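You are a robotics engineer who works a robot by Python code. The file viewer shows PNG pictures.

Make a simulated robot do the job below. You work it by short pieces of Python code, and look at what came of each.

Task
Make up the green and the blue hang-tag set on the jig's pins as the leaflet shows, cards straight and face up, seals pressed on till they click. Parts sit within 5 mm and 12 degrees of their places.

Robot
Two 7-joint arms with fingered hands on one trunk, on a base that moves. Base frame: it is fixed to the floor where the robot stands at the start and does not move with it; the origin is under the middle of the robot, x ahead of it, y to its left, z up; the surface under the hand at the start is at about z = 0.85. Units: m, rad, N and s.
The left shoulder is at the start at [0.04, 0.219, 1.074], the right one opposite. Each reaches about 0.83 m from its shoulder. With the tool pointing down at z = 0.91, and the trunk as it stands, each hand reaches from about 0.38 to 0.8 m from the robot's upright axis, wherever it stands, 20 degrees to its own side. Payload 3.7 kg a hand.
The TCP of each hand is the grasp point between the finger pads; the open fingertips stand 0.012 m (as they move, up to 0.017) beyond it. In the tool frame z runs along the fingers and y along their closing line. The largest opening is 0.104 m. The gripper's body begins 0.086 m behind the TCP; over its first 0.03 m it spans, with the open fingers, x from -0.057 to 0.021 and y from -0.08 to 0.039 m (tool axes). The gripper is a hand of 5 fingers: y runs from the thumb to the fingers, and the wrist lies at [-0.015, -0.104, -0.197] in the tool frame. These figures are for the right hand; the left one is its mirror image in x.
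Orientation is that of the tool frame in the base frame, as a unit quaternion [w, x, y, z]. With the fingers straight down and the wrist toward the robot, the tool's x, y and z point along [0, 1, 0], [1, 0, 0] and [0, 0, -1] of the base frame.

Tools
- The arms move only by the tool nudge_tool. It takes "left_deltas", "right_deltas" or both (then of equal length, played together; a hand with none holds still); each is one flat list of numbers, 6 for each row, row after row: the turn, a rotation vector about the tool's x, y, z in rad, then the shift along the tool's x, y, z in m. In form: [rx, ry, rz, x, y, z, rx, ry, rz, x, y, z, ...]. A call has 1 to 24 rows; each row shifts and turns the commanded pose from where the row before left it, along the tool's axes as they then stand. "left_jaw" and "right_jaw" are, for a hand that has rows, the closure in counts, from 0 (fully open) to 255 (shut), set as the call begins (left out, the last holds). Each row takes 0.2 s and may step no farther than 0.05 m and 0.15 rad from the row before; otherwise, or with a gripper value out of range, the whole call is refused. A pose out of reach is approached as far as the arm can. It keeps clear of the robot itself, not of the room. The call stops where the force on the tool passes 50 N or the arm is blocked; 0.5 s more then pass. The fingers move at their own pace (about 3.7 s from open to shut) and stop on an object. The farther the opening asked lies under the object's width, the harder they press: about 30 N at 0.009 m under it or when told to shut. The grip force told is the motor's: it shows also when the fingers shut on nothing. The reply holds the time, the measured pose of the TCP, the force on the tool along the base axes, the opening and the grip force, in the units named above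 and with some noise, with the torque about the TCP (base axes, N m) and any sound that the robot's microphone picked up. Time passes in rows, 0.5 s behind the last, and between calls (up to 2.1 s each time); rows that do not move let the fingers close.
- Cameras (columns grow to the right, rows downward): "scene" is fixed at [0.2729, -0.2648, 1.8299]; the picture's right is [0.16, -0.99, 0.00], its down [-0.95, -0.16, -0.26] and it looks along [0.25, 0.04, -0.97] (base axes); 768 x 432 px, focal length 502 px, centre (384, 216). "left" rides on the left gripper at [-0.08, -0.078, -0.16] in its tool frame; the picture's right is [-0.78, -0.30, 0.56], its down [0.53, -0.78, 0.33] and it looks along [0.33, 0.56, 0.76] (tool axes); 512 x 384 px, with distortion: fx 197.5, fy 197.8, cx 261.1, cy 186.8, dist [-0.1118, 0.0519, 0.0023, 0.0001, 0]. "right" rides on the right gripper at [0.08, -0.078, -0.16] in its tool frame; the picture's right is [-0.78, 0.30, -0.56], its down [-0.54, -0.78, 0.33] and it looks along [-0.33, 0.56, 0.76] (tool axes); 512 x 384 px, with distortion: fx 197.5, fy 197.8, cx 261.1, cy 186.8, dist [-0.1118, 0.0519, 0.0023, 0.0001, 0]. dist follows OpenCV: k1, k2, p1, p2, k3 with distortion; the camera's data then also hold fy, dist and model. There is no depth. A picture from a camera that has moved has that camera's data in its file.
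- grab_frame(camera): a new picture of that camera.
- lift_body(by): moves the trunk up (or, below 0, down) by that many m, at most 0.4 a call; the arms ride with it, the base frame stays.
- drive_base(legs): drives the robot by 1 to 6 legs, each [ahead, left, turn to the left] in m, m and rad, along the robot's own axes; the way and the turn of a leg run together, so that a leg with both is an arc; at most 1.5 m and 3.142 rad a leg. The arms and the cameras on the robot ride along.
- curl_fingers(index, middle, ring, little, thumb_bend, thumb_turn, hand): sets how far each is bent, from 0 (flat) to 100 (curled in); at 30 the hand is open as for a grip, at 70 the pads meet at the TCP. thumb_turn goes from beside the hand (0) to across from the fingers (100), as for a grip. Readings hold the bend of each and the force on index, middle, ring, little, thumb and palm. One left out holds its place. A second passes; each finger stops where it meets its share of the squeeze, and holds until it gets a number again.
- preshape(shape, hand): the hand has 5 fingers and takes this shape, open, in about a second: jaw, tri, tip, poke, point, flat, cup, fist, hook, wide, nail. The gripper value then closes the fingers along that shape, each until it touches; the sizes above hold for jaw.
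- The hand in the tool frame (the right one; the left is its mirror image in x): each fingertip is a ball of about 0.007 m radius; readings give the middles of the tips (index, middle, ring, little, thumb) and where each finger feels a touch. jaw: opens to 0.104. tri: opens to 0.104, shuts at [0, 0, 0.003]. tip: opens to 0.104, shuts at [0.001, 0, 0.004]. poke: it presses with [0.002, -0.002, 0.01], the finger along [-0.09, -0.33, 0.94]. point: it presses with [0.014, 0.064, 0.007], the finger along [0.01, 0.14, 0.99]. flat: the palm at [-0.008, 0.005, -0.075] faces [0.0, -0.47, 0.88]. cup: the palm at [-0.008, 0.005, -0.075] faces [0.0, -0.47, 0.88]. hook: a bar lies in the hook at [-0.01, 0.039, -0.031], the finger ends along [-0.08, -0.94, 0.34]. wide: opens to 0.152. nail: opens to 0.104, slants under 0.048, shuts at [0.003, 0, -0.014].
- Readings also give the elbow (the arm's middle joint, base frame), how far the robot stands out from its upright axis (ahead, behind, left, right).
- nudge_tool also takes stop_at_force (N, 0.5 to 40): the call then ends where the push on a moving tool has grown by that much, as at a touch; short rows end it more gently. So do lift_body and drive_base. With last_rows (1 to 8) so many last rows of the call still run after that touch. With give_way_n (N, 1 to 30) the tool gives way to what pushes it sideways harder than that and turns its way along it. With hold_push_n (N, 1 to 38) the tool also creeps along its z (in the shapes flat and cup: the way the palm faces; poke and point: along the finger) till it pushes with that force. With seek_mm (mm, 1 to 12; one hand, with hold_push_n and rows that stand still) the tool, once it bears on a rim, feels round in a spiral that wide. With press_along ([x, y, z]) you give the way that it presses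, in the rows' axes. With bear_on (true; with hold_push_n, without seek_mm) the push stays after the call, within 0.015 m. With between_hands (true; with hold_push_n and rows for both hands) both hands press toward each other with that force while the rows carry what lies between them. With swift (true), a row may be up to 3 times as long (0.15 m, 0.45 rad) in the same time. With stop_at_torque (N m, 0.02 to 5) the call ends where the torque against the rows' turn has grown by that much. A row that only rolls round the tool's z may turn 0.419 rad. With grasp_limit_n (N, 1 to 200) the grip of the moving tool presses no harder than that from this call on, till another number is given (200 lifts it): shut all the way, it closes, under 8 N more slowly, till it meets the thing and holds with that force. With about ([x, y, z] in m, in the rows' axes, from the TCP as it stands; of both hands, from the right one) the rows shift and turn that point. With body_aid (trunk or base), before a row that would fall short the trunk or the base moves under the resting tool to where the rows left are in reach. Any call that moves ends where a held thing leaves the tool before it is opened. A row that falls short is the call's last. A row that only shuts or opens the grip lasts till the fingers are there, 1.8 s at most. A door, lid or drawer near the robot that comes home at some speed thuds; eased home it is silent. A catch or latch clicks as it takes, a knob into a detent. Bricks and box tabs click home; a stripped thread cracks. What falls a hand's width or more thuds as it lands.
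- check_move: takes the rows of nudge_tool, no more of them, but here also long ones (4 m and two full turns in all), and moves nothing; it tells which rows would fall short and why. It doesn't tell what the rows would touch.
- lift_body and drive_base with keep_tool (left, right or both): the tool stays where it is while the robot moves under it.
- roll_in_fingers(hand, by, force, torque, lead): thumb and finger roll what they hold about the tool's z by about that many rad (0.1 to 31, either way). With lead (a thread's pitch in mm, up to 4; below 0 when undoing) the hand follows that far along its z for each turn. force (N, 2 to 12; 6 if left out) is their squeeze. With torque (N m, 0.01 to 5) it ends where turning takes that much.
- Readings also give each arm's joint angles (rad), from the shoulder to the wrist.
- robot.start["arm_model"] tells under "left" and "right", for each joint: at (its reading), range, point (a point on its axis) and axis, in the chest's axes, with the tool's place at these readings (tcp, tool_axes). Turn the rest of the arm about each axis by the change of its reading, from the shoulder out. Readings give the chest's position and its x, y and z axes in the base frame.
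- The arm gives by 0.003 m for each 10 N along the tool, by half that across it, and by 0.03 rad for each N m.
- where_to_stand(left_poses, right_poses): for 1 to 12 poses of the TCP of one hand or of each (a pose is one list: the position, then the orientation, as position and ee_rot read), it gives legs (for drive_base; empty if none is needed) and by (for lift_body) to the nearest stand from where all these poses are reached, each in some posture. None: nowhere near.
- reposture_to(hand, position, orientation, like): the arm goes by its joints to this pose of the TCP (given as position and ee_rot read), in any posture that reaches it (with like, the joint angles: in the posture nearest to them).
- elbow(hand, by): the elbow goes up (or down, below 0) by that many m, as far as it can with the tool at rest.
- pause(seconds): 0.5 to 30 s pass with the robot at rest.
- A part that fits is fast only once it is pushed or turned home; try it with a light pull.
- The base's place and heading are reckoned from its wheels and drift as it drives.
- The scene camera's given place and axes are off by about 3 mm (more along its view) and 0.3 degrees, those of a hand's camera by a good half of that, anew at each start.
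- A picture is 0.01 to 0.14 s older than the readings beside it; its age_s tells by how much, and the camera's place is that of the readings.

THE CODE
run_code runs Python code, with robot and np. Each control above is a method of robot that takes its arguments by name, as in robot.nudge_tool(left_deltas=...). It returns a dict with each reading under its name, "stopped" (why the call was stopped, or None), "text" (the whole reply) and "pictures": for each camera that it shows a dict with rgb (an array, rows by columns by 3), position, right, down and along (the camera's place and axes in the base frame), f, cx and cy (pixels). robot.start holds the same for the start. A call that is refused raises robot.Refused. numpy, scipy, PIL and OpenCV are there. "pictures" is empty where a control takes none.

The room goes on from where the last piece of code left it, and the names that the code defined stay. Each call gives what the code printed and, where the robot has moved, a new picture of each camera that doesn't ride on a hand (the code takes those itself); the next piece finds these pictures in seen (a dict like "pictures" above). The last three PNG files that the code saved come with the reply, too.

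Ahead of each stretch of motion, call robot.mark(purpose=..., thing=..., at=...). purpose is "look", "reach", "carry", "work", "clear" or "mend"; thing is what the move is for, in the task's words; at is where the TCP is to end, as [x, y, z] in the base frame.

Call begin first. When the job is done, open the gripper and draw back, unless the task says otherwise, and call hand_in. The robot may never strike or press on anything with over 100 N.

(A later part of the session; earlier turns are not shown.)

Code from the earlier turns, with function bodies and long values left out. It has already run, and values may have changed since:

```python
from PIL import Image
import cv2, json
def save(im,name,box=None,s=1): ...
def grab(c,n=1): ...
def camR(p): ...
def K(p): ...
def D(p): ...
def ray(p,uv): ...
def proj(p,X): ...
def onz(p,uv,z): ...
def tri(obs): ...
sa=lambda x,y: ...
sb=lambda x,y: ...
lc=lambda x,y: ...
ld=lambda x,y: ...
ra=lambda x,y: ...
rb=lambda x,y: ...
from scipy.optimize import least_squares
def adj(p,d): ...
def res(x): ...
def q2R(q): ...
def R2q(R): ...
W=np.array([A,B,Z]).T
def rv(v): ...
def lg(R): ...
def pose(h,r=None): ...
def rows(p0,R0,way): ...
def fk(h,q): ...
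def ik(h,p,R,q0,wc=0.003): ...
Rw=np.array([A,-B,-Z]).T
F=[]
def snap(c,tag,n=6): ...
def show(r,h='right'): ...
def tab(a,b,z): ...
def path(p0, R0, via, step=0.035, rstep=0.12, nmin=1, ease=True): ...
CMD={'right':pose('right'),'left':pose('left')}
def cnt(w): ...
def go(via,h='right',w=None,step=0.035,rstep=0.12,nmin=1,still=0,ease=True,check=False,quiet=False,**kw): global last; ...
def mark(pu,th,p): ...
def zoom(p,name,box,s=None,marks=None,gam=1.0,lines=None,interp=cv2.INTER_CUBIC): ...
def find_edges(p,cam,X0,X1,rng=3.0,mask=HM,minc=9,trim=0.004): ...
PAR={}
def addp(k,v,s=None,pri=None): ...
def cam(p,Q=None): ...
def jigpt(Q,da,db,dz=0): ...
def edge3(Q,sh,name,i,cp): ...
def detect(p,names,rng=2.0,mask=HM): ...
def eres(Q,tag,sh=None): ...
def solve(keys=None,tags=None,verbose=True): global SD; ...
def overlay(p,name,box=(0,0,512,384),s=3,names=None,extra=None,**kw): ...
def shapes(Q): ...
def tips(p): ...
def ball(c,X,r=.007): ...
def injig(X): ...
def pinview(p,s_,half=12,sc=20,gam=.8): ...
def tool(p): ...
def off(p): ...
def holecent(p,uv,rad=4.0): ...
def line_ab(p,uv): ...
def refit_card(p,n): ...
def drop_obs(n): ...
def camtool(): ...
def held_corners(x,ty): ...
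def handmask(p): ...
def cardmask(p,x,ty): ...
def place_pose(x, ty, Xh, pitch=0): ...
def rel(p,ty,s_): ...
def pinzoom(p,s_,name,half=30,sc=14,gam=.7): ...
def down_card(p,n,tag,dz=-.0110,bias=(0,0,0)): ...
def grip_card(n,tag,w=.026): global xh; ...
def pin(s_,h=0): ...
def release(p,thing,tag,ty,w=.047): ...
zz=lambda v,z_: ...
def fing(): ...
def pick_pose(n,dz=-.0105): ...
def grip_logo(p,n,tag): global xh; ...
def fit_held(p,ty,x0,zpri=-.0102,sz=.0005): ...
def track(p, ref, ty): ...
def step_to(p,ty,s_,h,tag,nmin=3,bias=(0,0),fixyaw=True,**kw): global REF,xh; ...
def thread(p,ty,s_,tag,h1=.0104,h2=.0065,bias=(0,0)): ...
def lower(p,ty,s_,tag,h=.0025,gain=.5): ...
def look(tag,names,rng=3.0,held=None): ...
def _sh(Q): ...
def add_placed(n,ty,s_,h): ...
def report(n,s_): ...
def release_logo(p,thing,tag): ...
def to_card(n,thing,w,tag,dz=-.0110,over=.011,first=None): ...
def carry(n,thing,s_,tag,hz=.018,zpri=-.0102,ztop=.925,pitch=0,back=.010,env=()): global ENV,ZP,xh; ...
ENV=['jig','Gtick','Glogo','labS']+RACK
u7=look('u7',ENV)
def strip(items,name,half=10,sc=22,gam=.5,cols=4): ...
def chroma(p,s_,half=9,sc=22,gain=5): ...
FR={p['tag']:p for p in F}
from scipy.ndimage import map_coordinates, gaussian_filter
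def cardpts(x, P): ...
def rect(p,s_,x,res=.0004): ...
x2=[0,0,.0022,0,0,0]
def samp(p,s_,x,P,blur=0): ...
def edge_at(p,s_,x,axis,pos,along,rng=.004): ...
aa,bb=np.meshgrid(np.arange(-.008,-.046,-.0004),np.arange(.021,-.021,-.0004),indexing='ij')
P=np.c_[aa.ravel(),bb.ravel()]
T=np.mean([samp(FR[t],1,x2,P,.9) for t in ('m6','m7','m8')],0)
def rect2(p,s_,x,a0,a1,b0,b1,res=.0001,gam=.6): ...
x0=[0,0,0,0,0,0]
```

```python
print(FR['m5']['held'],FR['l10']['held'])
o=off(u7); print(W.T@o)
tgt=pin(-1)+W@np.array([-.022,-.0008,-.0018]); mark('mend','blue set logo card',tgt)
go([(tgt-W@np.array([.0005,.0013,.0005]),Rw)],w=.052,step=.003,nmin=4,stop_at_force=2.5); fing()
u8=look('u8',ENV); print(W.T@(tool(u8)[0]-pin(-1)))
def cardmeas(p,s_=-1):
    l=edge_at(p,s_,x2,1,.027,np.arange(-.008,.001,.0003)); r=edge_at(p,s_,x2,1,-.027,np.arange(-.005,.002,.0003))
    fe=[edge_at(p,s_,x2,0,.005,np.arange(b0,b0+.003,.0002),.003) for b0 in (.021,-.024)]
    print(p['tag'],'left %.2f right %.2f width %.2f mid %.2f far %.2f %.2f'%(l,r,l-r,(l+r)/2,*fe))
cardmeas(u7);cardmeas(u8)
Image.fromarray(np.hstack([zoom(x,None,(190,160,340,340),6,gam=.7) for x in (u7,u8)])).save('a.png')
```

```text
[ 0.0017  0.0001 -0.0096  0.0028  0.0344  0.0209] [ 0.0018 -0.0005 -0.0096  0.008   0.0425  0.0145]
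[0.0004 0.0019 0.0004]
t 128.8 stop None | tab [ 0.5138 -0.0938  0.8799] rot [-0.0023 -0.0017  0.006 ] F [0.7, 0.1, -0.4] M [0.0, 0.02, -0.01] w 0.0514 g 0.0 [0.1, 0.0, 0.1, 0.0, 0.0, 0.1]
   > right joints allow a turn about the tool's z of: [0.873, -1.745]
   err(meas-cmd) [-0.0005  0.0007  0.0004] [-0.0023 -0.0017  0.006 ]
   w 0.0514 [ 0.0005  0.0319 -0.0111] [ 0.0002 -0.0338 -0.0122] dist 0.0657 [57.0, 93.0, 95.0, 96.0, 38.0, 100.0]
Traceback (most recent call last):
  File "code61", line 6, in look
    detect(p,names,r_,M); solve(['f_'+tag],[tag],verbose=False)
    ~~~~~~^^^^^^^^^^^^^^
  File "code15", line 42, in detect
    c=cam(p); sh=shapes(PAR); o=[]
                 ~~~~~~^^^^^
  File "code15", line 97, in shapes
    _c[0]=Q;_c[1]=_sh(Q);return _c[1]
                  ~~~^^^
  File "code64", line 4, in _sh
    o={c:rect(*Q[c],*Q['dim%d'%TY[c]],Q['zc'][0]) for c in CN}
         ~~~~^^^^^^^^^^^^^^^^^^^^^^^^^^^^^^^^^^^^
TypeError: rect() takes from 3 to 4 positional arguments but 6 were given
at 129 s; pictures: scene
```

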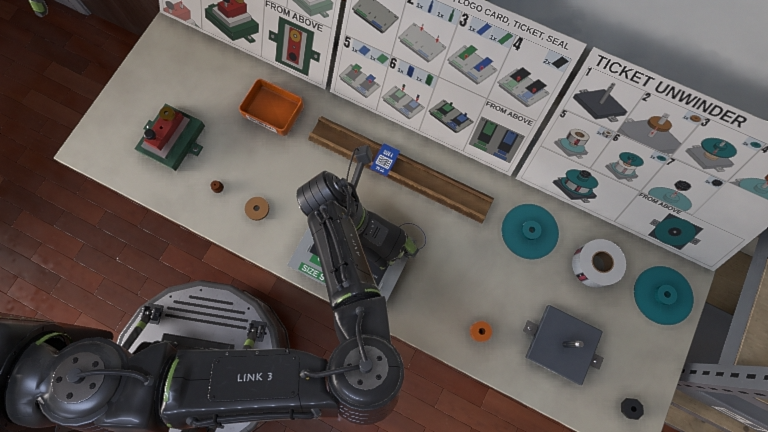

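```python
import linecache,ast,types
rect1=rect
for k in sorted([k for k in linecache.cache if str(k).startswith('code')],key=lambda s:int(s[4:])):
    src=''.join(linecache.cache[k][2])
    for nd in ast.parse(src).body:
        if isinstance(nd,ast.FunctionDef) and nd.name in('rect','samp','strip','chroma','cardpts','edge_at','rect2'):
            print(k,nd.name,[a.arg for a in nd.args.args])
            if nd.name=='rect' and len(nd.args.args)>=6: rsrc=ast.get_source_segment(src,nd)
exec(rsrc)
def names_(c): return set(c.co_names)|set().union(*[names_(k) for k in c.co_consts if isinstance(k,types.CodeType)])
used={}
for n_,f_ in list(globals().items()):
    if isinstance(f_,types.FunctionType) and f_.__code__.co_filename.startswith('code'):
        for v_ in names_(f_.__code__):
            if v_ in globals() and not isinstance(globals()[v_],(types.FunctionType,types.ModuleType)): used.setdefault(v_,[]).append(n_)
print({k:v[:3] for k,v in used.items()})
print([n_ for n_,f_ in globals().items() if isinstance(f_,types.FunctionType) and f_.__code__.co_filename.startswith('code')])
F.pop()
u8=look('u8',ENV); print(W.T@(tool(u8)[0]-pin(-1)))
def cardmeas(p,s_=-1):
    l=edge_at(p,s_,x2,1,.027,np.arange(-.008,.001,.0003)); r=edge_at(p,s_,x2,1,-.027,np.arange(-.005,.002,.0003))
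    fe=[edge_at(p,s_,x2,0,.005,np.arange(b0,b0+.003,.0002),.003) for b0 in (.021,-.024)]
    print(p['tag'],'left %.2f right %.2f width %.2f mid %.2f far %.2f %.2f'%(l,r,l-r,(l+r)/2,*fe))
cardmeas(u7);cardmeas(u8)
Image.fromarray(np.hstack([zoom(x,None,(190,160,340,340),6,gam=.7) for x in (u7,u8)])).save('a.png')
```

```text
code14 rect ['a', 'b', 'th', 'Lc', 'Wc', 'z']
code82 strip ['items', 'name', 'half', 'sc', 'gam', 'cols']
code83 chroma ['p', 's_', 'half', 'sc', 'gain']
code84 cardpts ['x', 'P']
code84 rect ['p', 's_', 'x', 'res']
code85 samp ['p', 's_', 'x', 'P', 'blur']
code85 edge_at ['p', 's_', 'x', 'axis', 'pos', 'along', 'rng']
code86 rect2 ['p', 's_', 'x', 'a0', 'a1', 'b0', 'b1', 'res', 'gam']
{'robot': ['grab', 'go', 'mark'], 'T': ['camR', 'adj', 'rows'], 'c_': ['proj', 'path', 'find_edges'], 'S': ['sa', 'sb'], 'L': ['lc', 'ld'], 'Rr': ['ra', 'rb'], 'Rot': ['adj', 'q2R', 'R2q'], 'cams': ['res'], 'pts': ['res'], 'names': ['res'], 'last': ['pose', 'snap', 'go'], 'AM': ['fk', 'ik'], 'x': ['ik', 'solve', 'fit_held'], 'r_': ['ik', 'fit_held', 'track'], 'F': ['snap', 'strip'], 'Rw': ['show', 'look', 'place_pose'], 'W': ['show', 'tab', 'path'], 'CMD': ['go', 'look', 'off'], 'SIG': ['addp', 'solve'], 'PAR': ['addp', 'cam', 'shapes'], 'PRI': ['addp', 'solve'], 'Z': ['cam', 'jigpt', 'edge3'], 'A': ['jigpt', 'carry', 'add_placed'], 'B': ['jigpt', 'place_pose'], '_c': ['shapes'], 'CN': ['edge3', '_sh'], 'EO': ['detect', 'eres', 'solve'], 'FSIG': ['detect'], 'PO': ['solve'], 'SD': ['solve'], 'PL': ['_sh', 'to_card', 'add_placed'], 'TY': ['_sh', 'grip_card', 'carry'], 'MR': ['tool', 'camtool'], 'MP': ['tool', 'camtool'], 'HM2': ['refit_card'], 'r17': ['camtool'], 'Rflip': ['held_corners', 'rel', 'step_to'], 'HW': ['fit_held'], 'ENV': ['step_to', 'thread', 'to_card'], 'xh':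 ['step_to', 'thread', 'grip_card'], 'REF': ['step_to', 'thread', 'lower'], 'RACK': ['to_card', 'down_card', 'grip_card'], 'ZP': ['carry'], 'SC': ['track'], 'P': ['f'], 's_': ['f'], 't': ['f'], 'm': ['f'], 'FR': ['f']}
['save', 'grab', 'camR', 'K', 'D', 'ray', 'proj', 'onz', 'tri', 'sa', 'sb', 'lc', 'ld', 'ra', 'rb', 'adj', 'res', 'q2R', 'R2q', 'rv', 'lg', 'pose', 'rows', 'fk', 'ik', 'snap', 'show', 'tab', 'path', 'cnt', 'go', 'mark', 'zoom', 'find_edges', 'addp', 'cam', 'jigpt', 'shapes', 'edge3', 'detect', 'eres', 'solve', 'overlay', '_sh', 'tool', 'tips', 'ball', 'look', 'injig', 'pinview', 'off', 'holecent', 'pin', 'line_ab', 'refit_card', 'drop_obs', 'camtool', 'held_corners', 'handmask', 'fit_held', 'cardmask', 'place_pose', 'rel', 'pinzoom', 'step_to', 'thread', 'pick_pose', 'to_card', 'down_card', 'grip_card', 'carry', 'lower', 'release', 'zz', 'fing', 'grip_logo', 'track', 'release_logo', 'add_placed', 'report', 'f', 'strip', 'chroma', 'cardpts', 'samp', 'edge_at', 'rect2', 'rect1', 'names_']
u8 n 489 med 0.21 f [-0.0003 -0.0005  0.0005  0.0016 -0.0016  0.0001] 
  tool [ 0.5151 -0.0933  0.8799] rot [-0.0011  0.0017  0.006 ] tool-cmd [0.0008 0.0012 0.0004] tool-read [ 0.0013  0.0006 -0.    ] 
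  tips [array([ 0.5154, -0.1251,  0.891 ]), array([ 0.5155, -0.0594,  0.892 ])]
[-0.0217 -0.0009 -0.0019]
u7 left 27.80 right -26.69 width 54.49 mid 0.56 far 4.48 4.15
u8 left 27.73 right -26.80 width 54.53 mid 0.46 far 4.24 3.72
at 129 s; pictures: a.png
```

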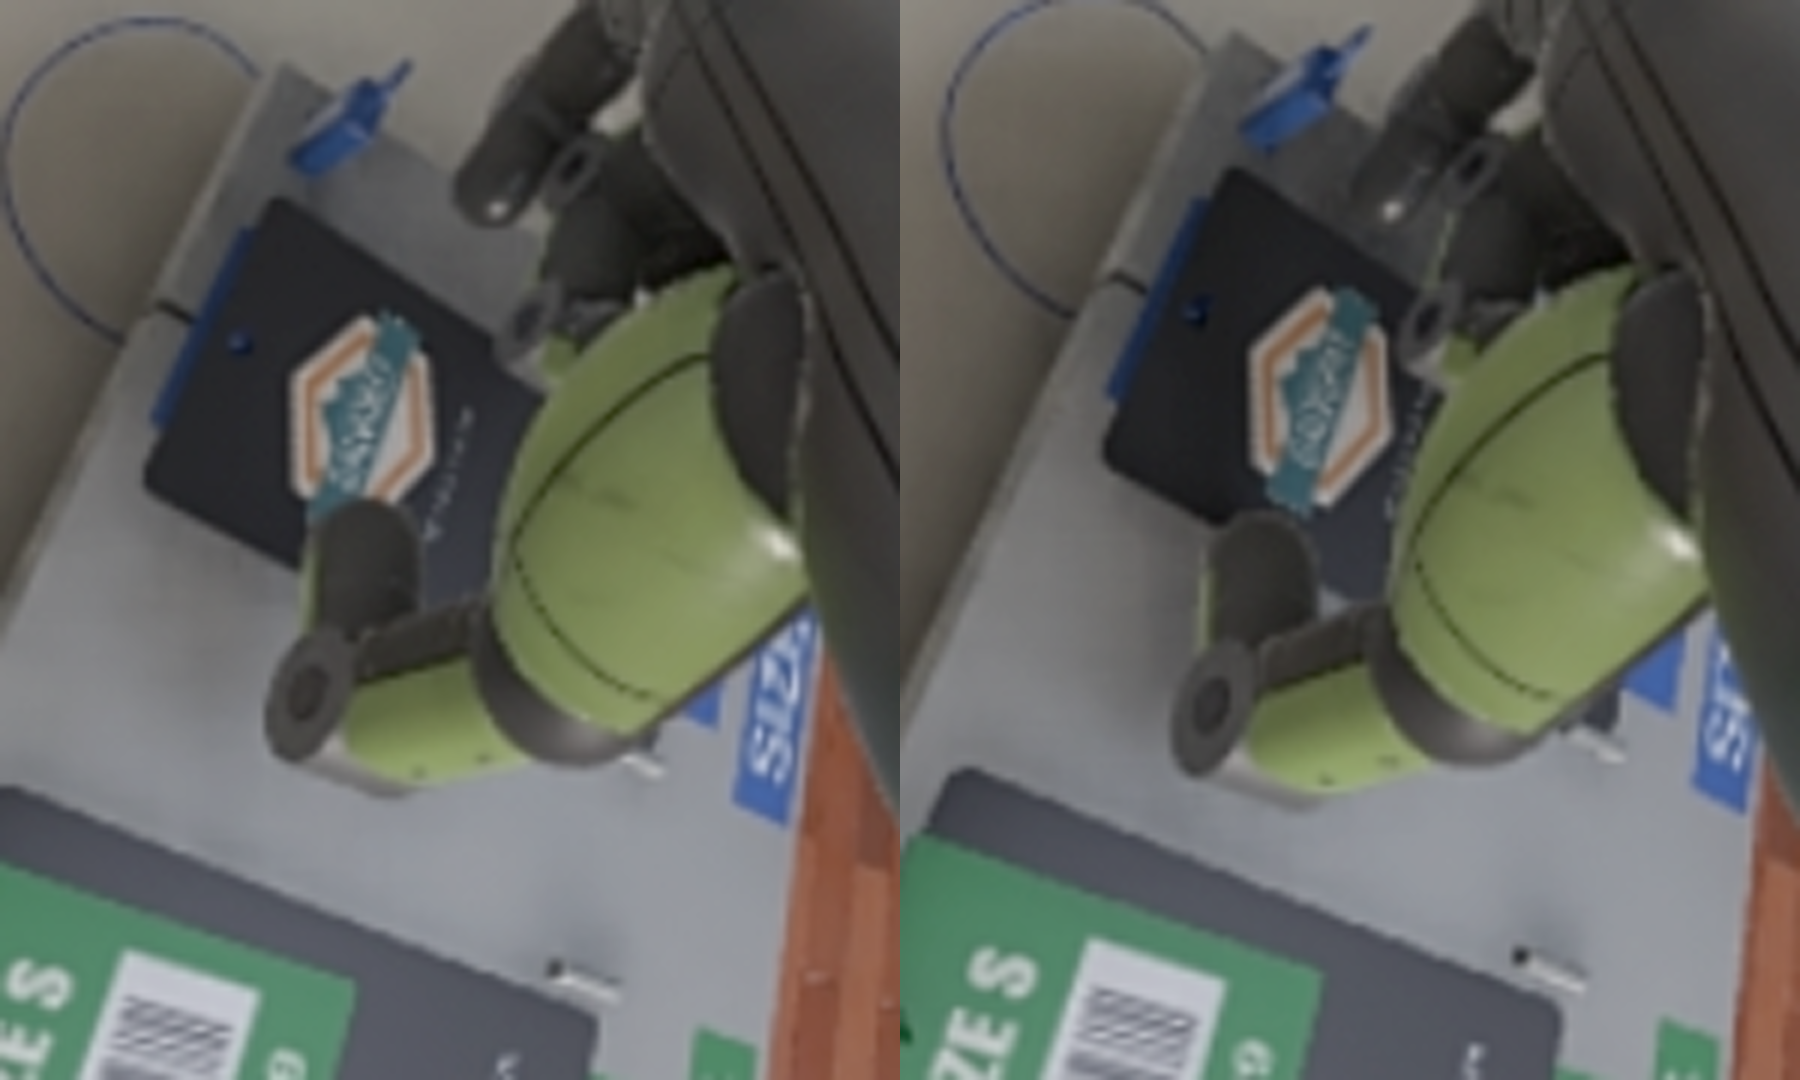

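```python
go([(CMD['right'][0]+W@np.array([0,0,-.0022]),Rw)],w=.044,step=.001,nmin=3,still=1,grasp_limit_n=3); fing()
u9=look('u9',ENV); print(W.T@(tool(u9)[0]-pin(-1))); cardmeas(u9)
Image.fromarray(np.hstack([zoom(x,None,(190,160,340,340),6,gam=.7) for x in (u8,u9)])).save('a.png')
Image.fromarray(np.hstack([rect2(x,-1,x0,.016,-.012,.014,-.014,res=.00005,gam=.45) for x in (FR['b8'],u8,u9)])).save('b.png')
```

```text
t 130.7 stop None | tab [ 0.5147 -0.094   0.8773] rot [-0.0023 -0.0017  0.006 ] F [-0.5, 0.4, -0.9] M [-0.04, -0.01, 0.0] w 0.0433 g 0.0 [0.0, 0.0, 0.1, 0.0, 0.0, 0.1]
   > right joints allow a turn about the tool's z of: [0.873, -1.745]
   err(meas-cmd) [0.0004 0.0005 0.    ] [-0.0023 -0.0017  0.006 ]
   w 0.0433 [ 0.001   0.0292 -0.0139] [ 0.0007 -0.0303 -0.0162] dist 0.0595 [62.0, 93.0, 95.0, 96.0, 40.0, 100.0]
u9 n 481 med 0.22 f [-0.0002  0.0003 -0.0008 -0.0001 -0.0006  0.0011] 
  tool [ 0.5149 -0.0938  0.8779] rot [0.0009 0.0022 0.0058] tool-cmd [0.0006 0.0007 0.0006] tool-read [0.0002 0.0002 0.0006] 
  tips [array([ 0.5157, -0.123 ,  0.8917]), array([ 0.5158, -0.0635,  0.8941])]
[-0.0219 -0.0014 -0.0039]
u9 left 26.93 right -27.34 width 54.27 mid -0.21 far 4.36 3.76
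at 131 s; pictures: scene, a.png, b.png
```

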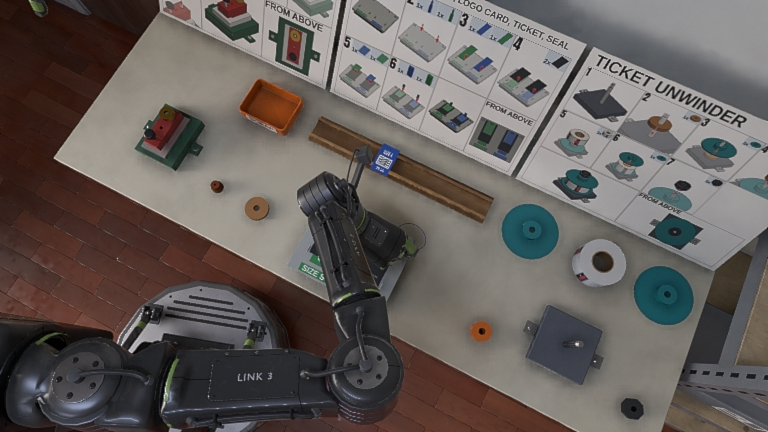

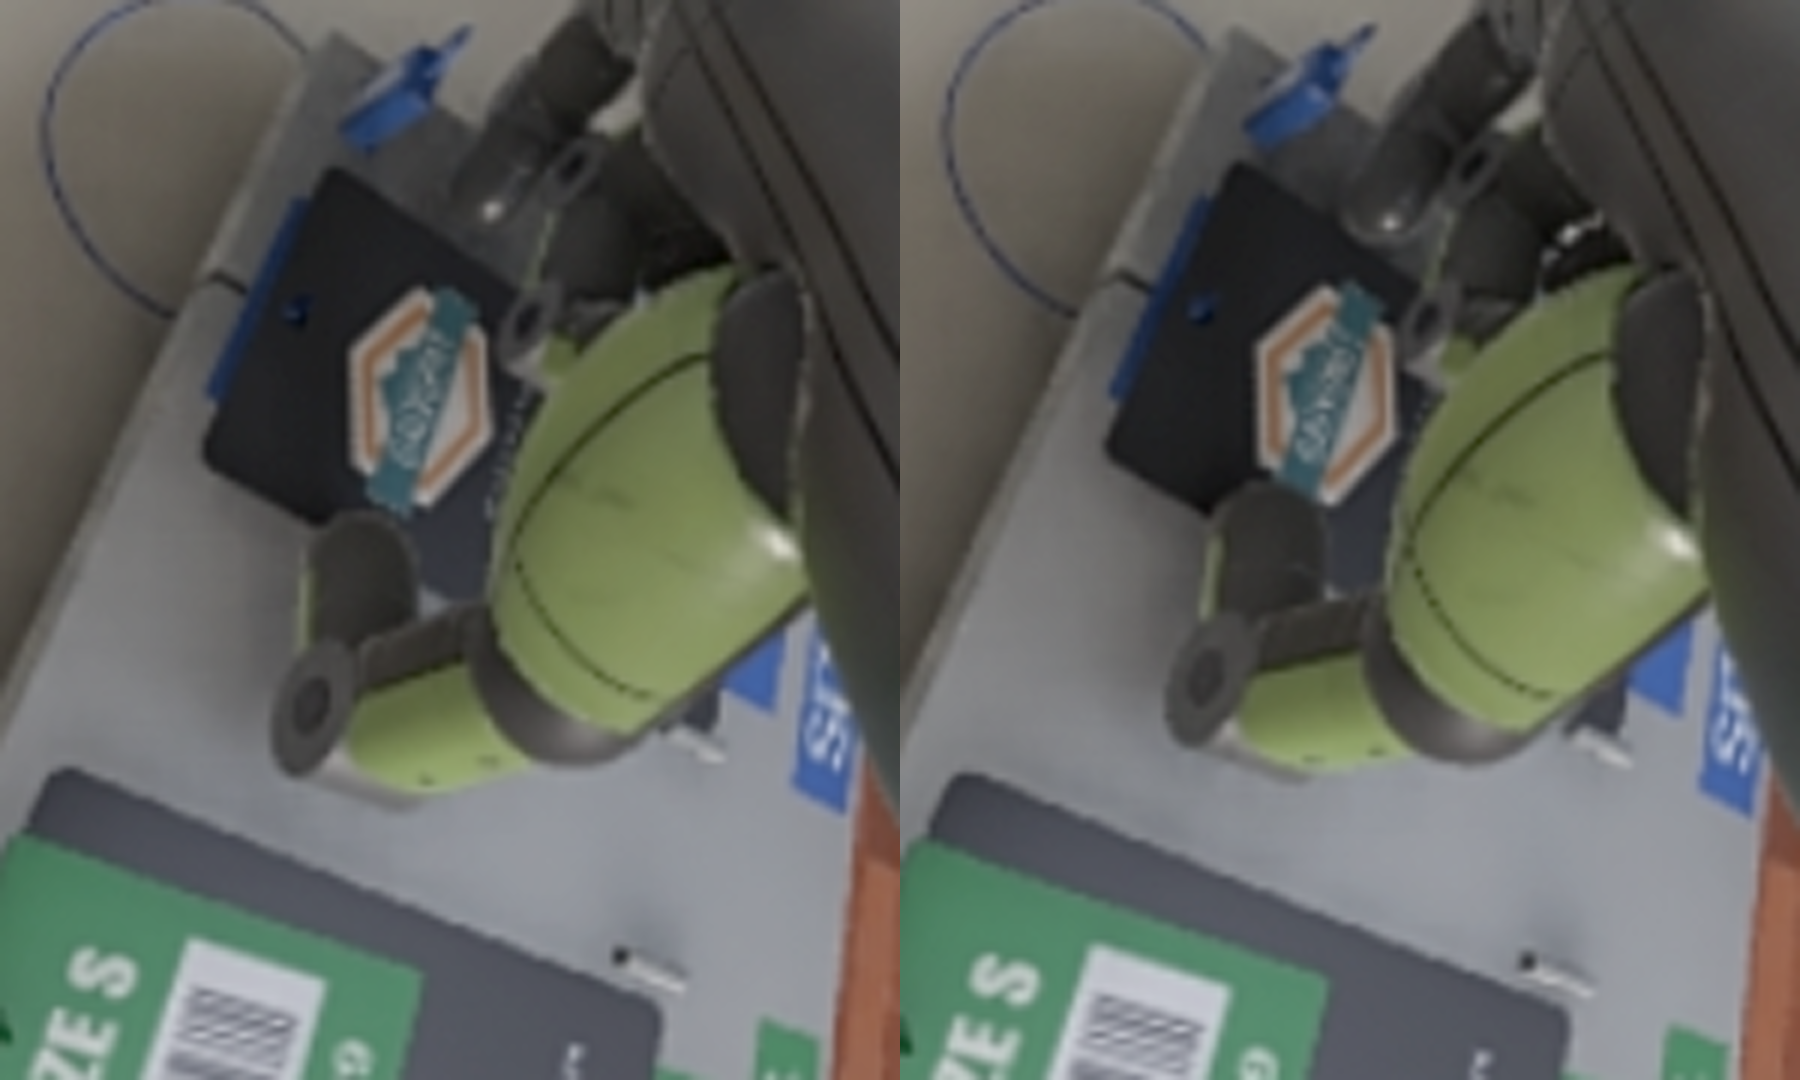

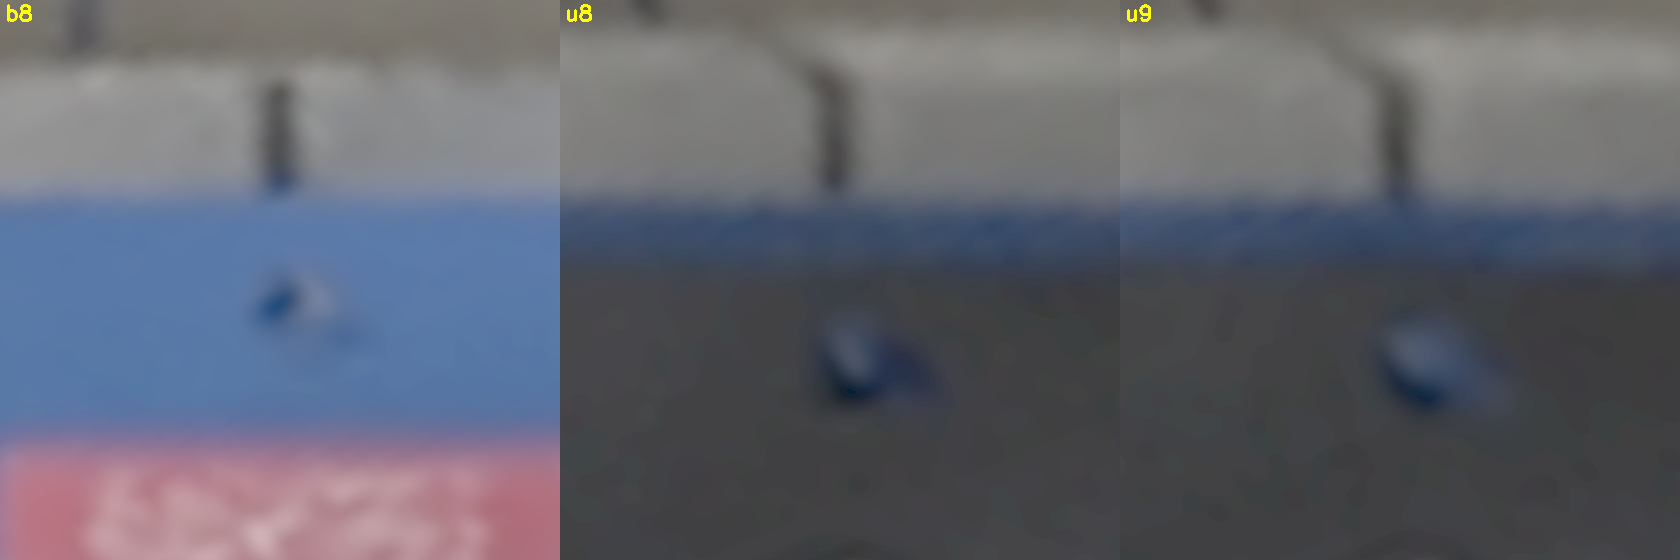

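```python
c0=CMD['right'][0]
go([(c0+W@np.array([0,.002,.0025]),Rw),(c0+W@np.array([0,.0023,-.0024]),Rw)],w=.052,step=.0022,nmin=4,ease=False); fing()
u10=look('u10',ENV); print(W.T@(tool(u10)[0]-pin(-1))); cardmeas(u10)
Image.fromarray(np.hstack([zoom(x,None,(190,160,340,340),6,gam=.7) for x in (u9,u10)])).save('a.png')
```

```text
t 131.8 stop None | tab [ 0.5134 -0.0914  0.8765] rot [0.    0.    0.006] F [0.2, -0.6, 3.7] M [0.06, -0.03, 0.0] w 0.0518 g 0.1 [0.8, 0.0, 0.1, 0.0, 2.6, 0.1]
   > right_touch: [[0.0038, 0.0303, -0.0036], -, -, -, [-0.0031, -0.0291, -0.0034]]
   > right joints allow a turn about the tool's z of: [0.873, -1.745]
   err(meas-cmd) [-0.0009  0.0007  0.0016] [0.    0.    0.006]
   w 0.0518 [ 0.0002  0.0334 -0.0112] [ 0.0002 -0.0342 -0.0119] dist 0.0676 [57.0, 93.0, 95.0, 96.0, 38.0, 100.0]
u10 n 508 med 0.23 f [ 0.0007  0.0001 -0.0004  0.0006 -0.0008  0.0005] 
  tool [ 0.5144 -0.0906  0.8772] rot [0.0009 0.0029 0.0058] tool-cmd [0.0001 0.0015 0.0023] tool-read [0.001  0.0008 0.0007] 
  tips [array([ 0.5144, -0.124 ,  0.8884]), array([ 0.5148, -0.0564,  0.8891])]
[-0.0224  0.0017 -0.0046]
u10 left 27.11 right -27.34 width 54.45 mid -0.11 far 4.38 3.82
at 132 s; pictures: scene, a.png
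```

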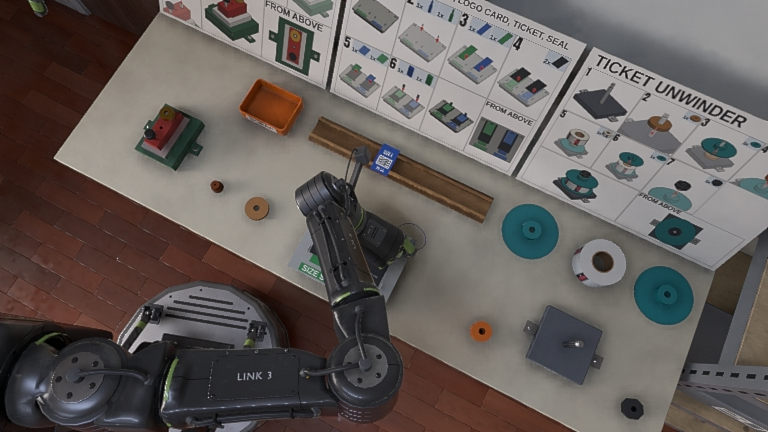

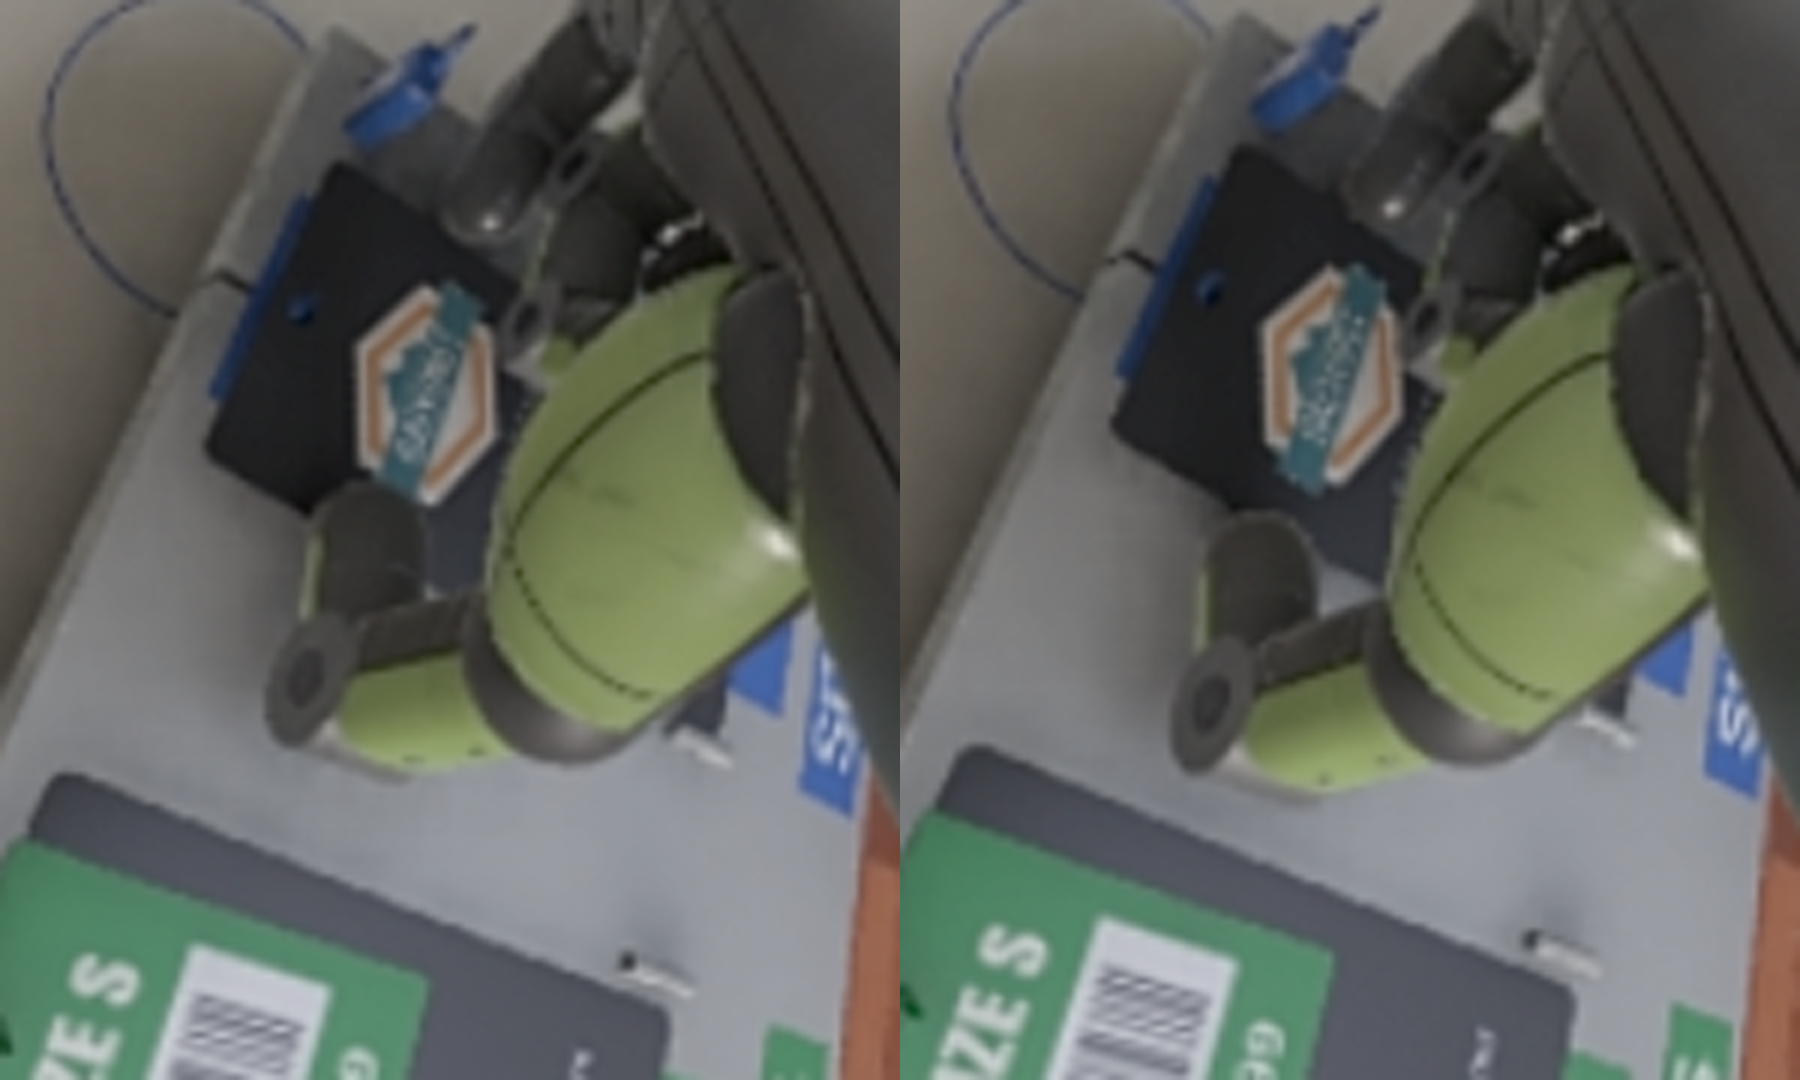

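```python
go([(CMD['right'][0]+W@np.array([0,-.0005,-.0005]),Rw)],w=.044,step=.001,nmin=2,still=2,grasp_limit_n=3); fing()
u11=look('u11',ENV); print(W.T@(tool(u11)[0]-pin(-1))); cardmeas(u11)
Image.fromarray(np.hstack([zoom(x,None,(190,160,340,340),6,gam=.7) for x in (u10,u11)])).save('a.png')
Image.fromarray(np.hstack([rect2(x,-1,x0,.016,-.012,.014,-.014,res=.00005,gam=.45) for x in (u9,u10,u11)])).save('b.png')
```

```text
t 132.8 stop None | tab [ 0.5133 -0.0916  0.8759] rot [0.     0.     0.0041] F [-0.8, -0.3, 3.2] M [0.11, 0.0, -0.01] w 0.0506 g 3.2 [1.2, 0.1, 0.0, 0.1, 3.8, 0.2]
   > right_mean force: [-0.02, 1.25, 4.18]
   > right_touch: [[-0.0034, 0.0265, -0.006], -, -, -, [-0.0028, -0.0285, -0.0045]]
   > right joints allow a turn about the tool's z of: [0.873, -1.745]
   err(meas-cmd) [-0.001   0.0011  0.0015] [0.     0.     0.0041]
   w 0.0506 [ 0.0009  0.0311 -0.0125] [ 0.0003 -0.0336 -0.0126] dist 0.0647 [59.0, 96.0, 98.0, 99.0, 38.0, 100.0]
u11 n 508 med 0.22 f [ 0.0003 -0.0002 -0.0007 -0.0001 -0.0004  0.0017] 
  tool [ 0.515  -0.091   0.8764] rot [0.0046 0.0024 0.0054] tool-cmd [0.0007 0.0017 0.0021] tool-read [0.0017 0.0006 0.0005] 
  tips [array([ 0.5157, -0.1222,  0.8888]), array([ 0.5155, -0.0575,  0.8892])]
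[-0.0218  0.0014 -0.0053]
u11 left 27.06 right -26.17 width 53.23 mid 0.45 far 4.82 4.66
at 133 s; pictures: scene, a.png, b.png
```

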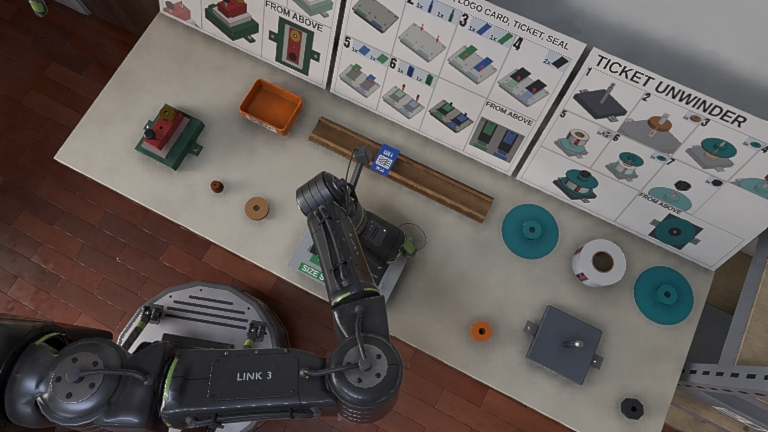

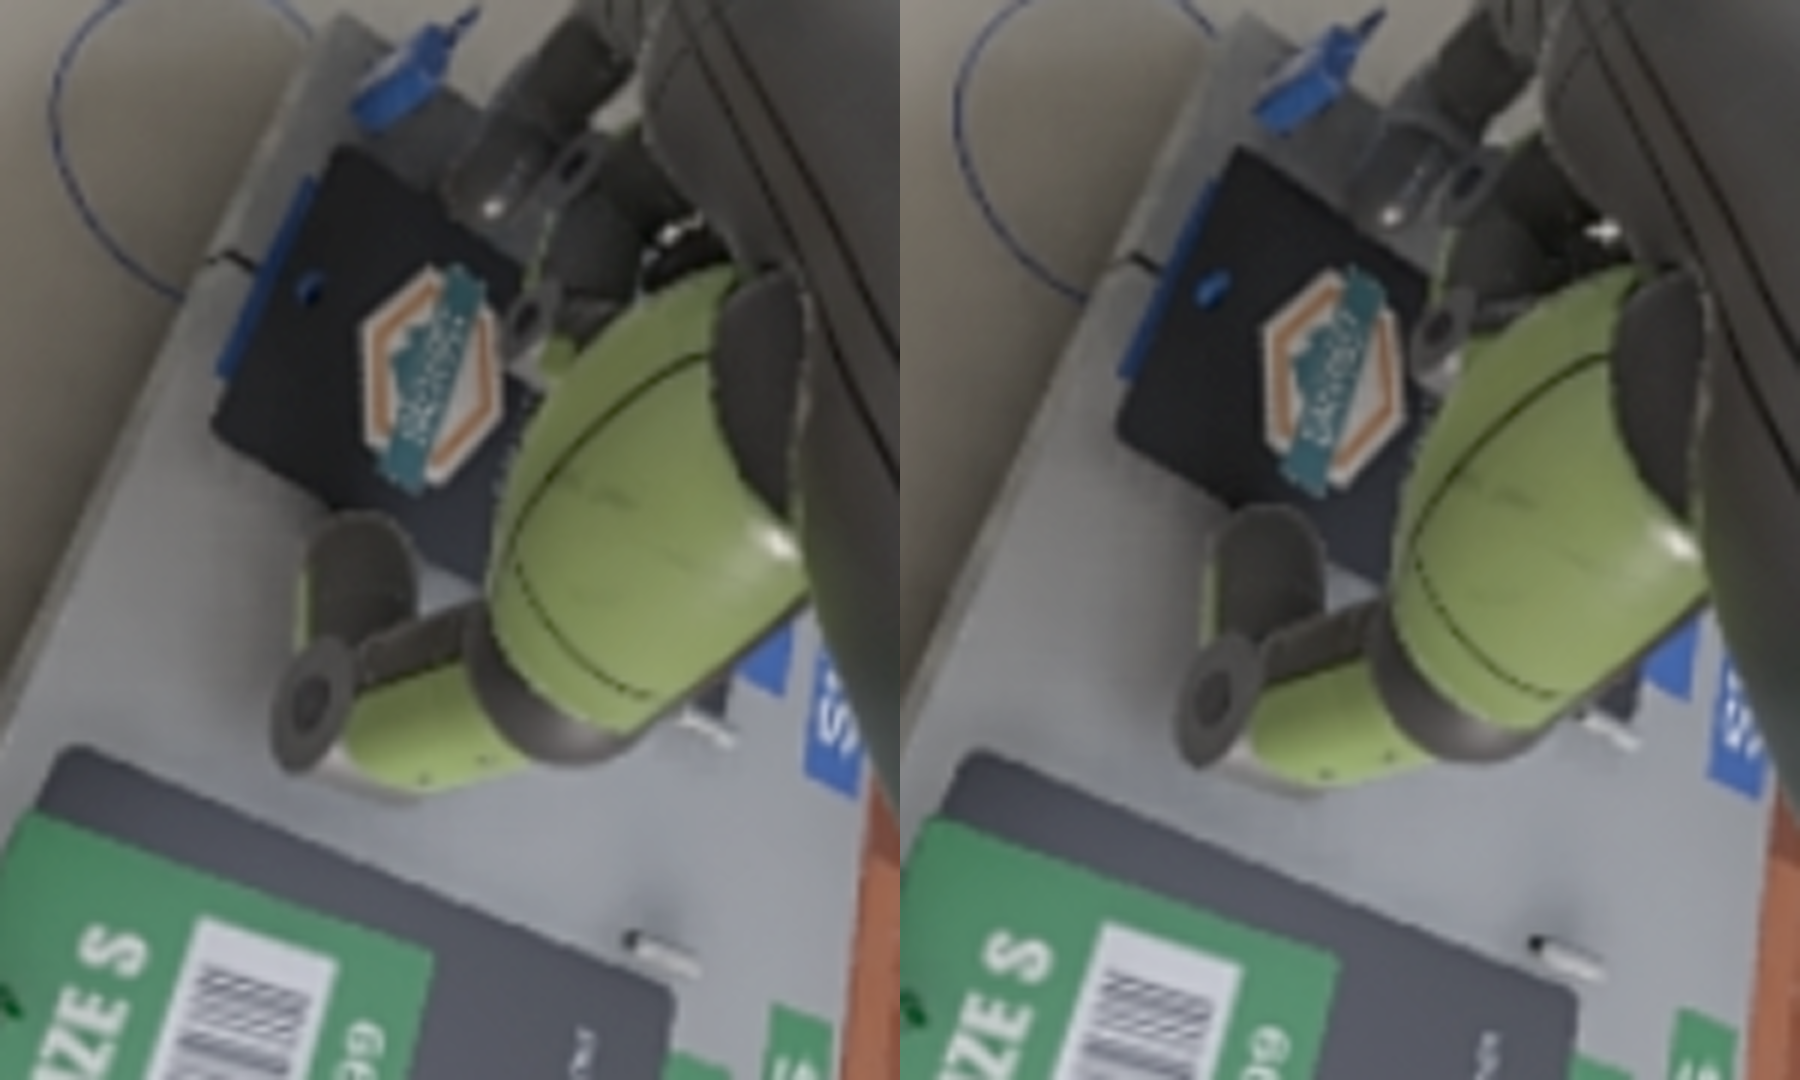

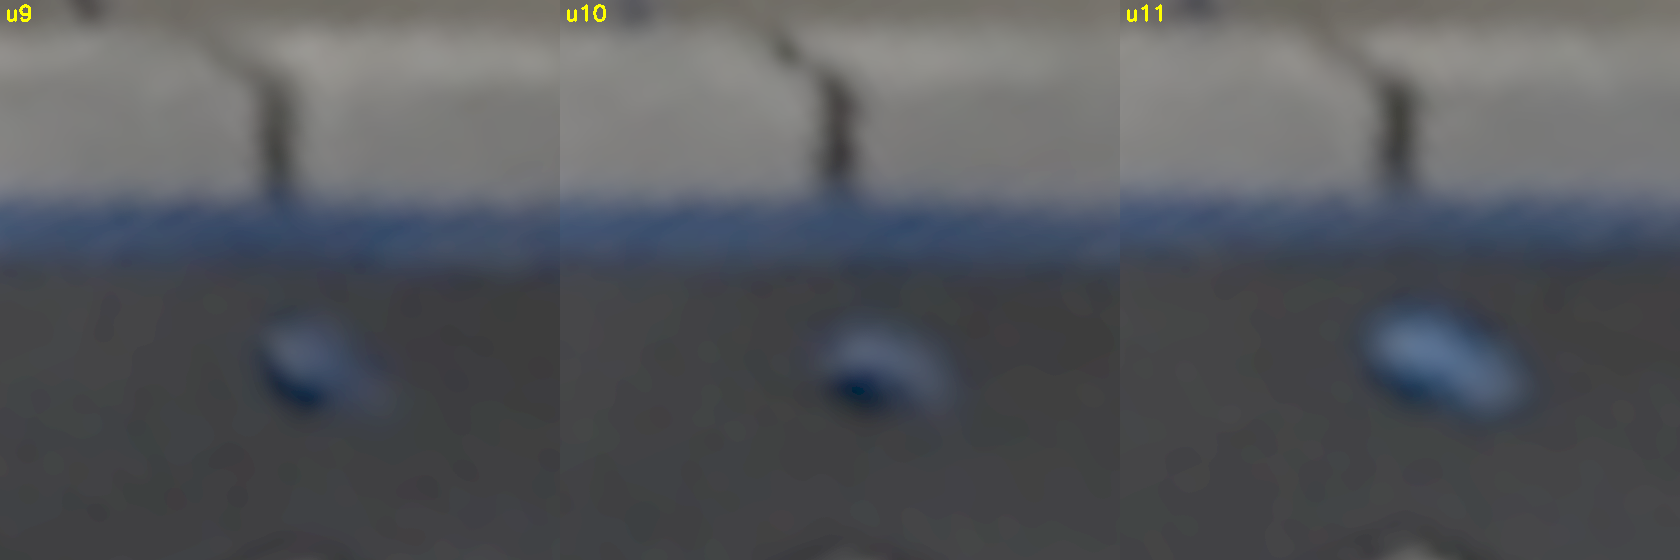

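```python
tgt=CMD['right'][0]+W@np.array([0,0,.018]); mark('clear','blue set logo card',tgt)
go([(tgt,Rw)],w=.054,step=.006,nmin=3,ease=False,grasp_limit_n=200)
u12=look('u12',ENV); cardmeas(u7); cardmeas(u12); cardmeas(FR['t4'],1); cardmeas(FR['l14'],1)
Image.fromarray(np.hstack([zoom(x,None,(190,160,340,340),6,gam=.7) for x in (u7,u12)])).save('a.png')
Image.fromarray(np.hstack([rect2(x,-1,x0,.016,-.012,.014,-.014,res=.00005,gam=.45) for x in (u7,u11,u12)])).save('b.png')
```

```text
t 134.1 stop None | tab [ 0.5121 -0.0921  0.8918] rot [-0.0023 -0.0017  0.0041] F [-0.7, 0.0, -0.4] M [0.0, -0.01, 0.02] w 0.0539 g 0.1 [0.0, 0.1, 0.0, 0.0, 0.1, 0.1]
   > right joints allow a turn about the tool's z of: [0.873, -1.745]
   err(meas-cmd) [-0.0022  0.0006 -0.0006] [-0.0023 -0.0017  0.0041]
u12 n 526 med 0.2 f [-0.0001 -0.0005 -0.0005  0.0009 -0.0012  0.0003] 
  tool [ 0.5138 -0.0925  0.8923] rot [0.0007 0.0009 0.0055] tool-cmd [-0.0005  0.0002 -0.0001] tool-read [ 0.0017 -0.0005  0.0005] 
  tips [array([ 0.5134, -0.1267,  0.903 ]), array([ 0.5143, -0.0575,  0.9023])]
u7 left 27.80 right -26.69 width 54.49 mid 0.56 far 4.48 4.15
u12 left 27.04 right -26.42 width 53.47 mid 0.31 far 6.32 4.99
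t4 left 26.62 right -26.94 width 53.56 mid -0.16 far 5.58 5.21
l14 left 26.78 right -26.73 width 53.51 mid 0.03 far 5.70 5.41
at 134 s; pictures: scene, a.png, b.png
```

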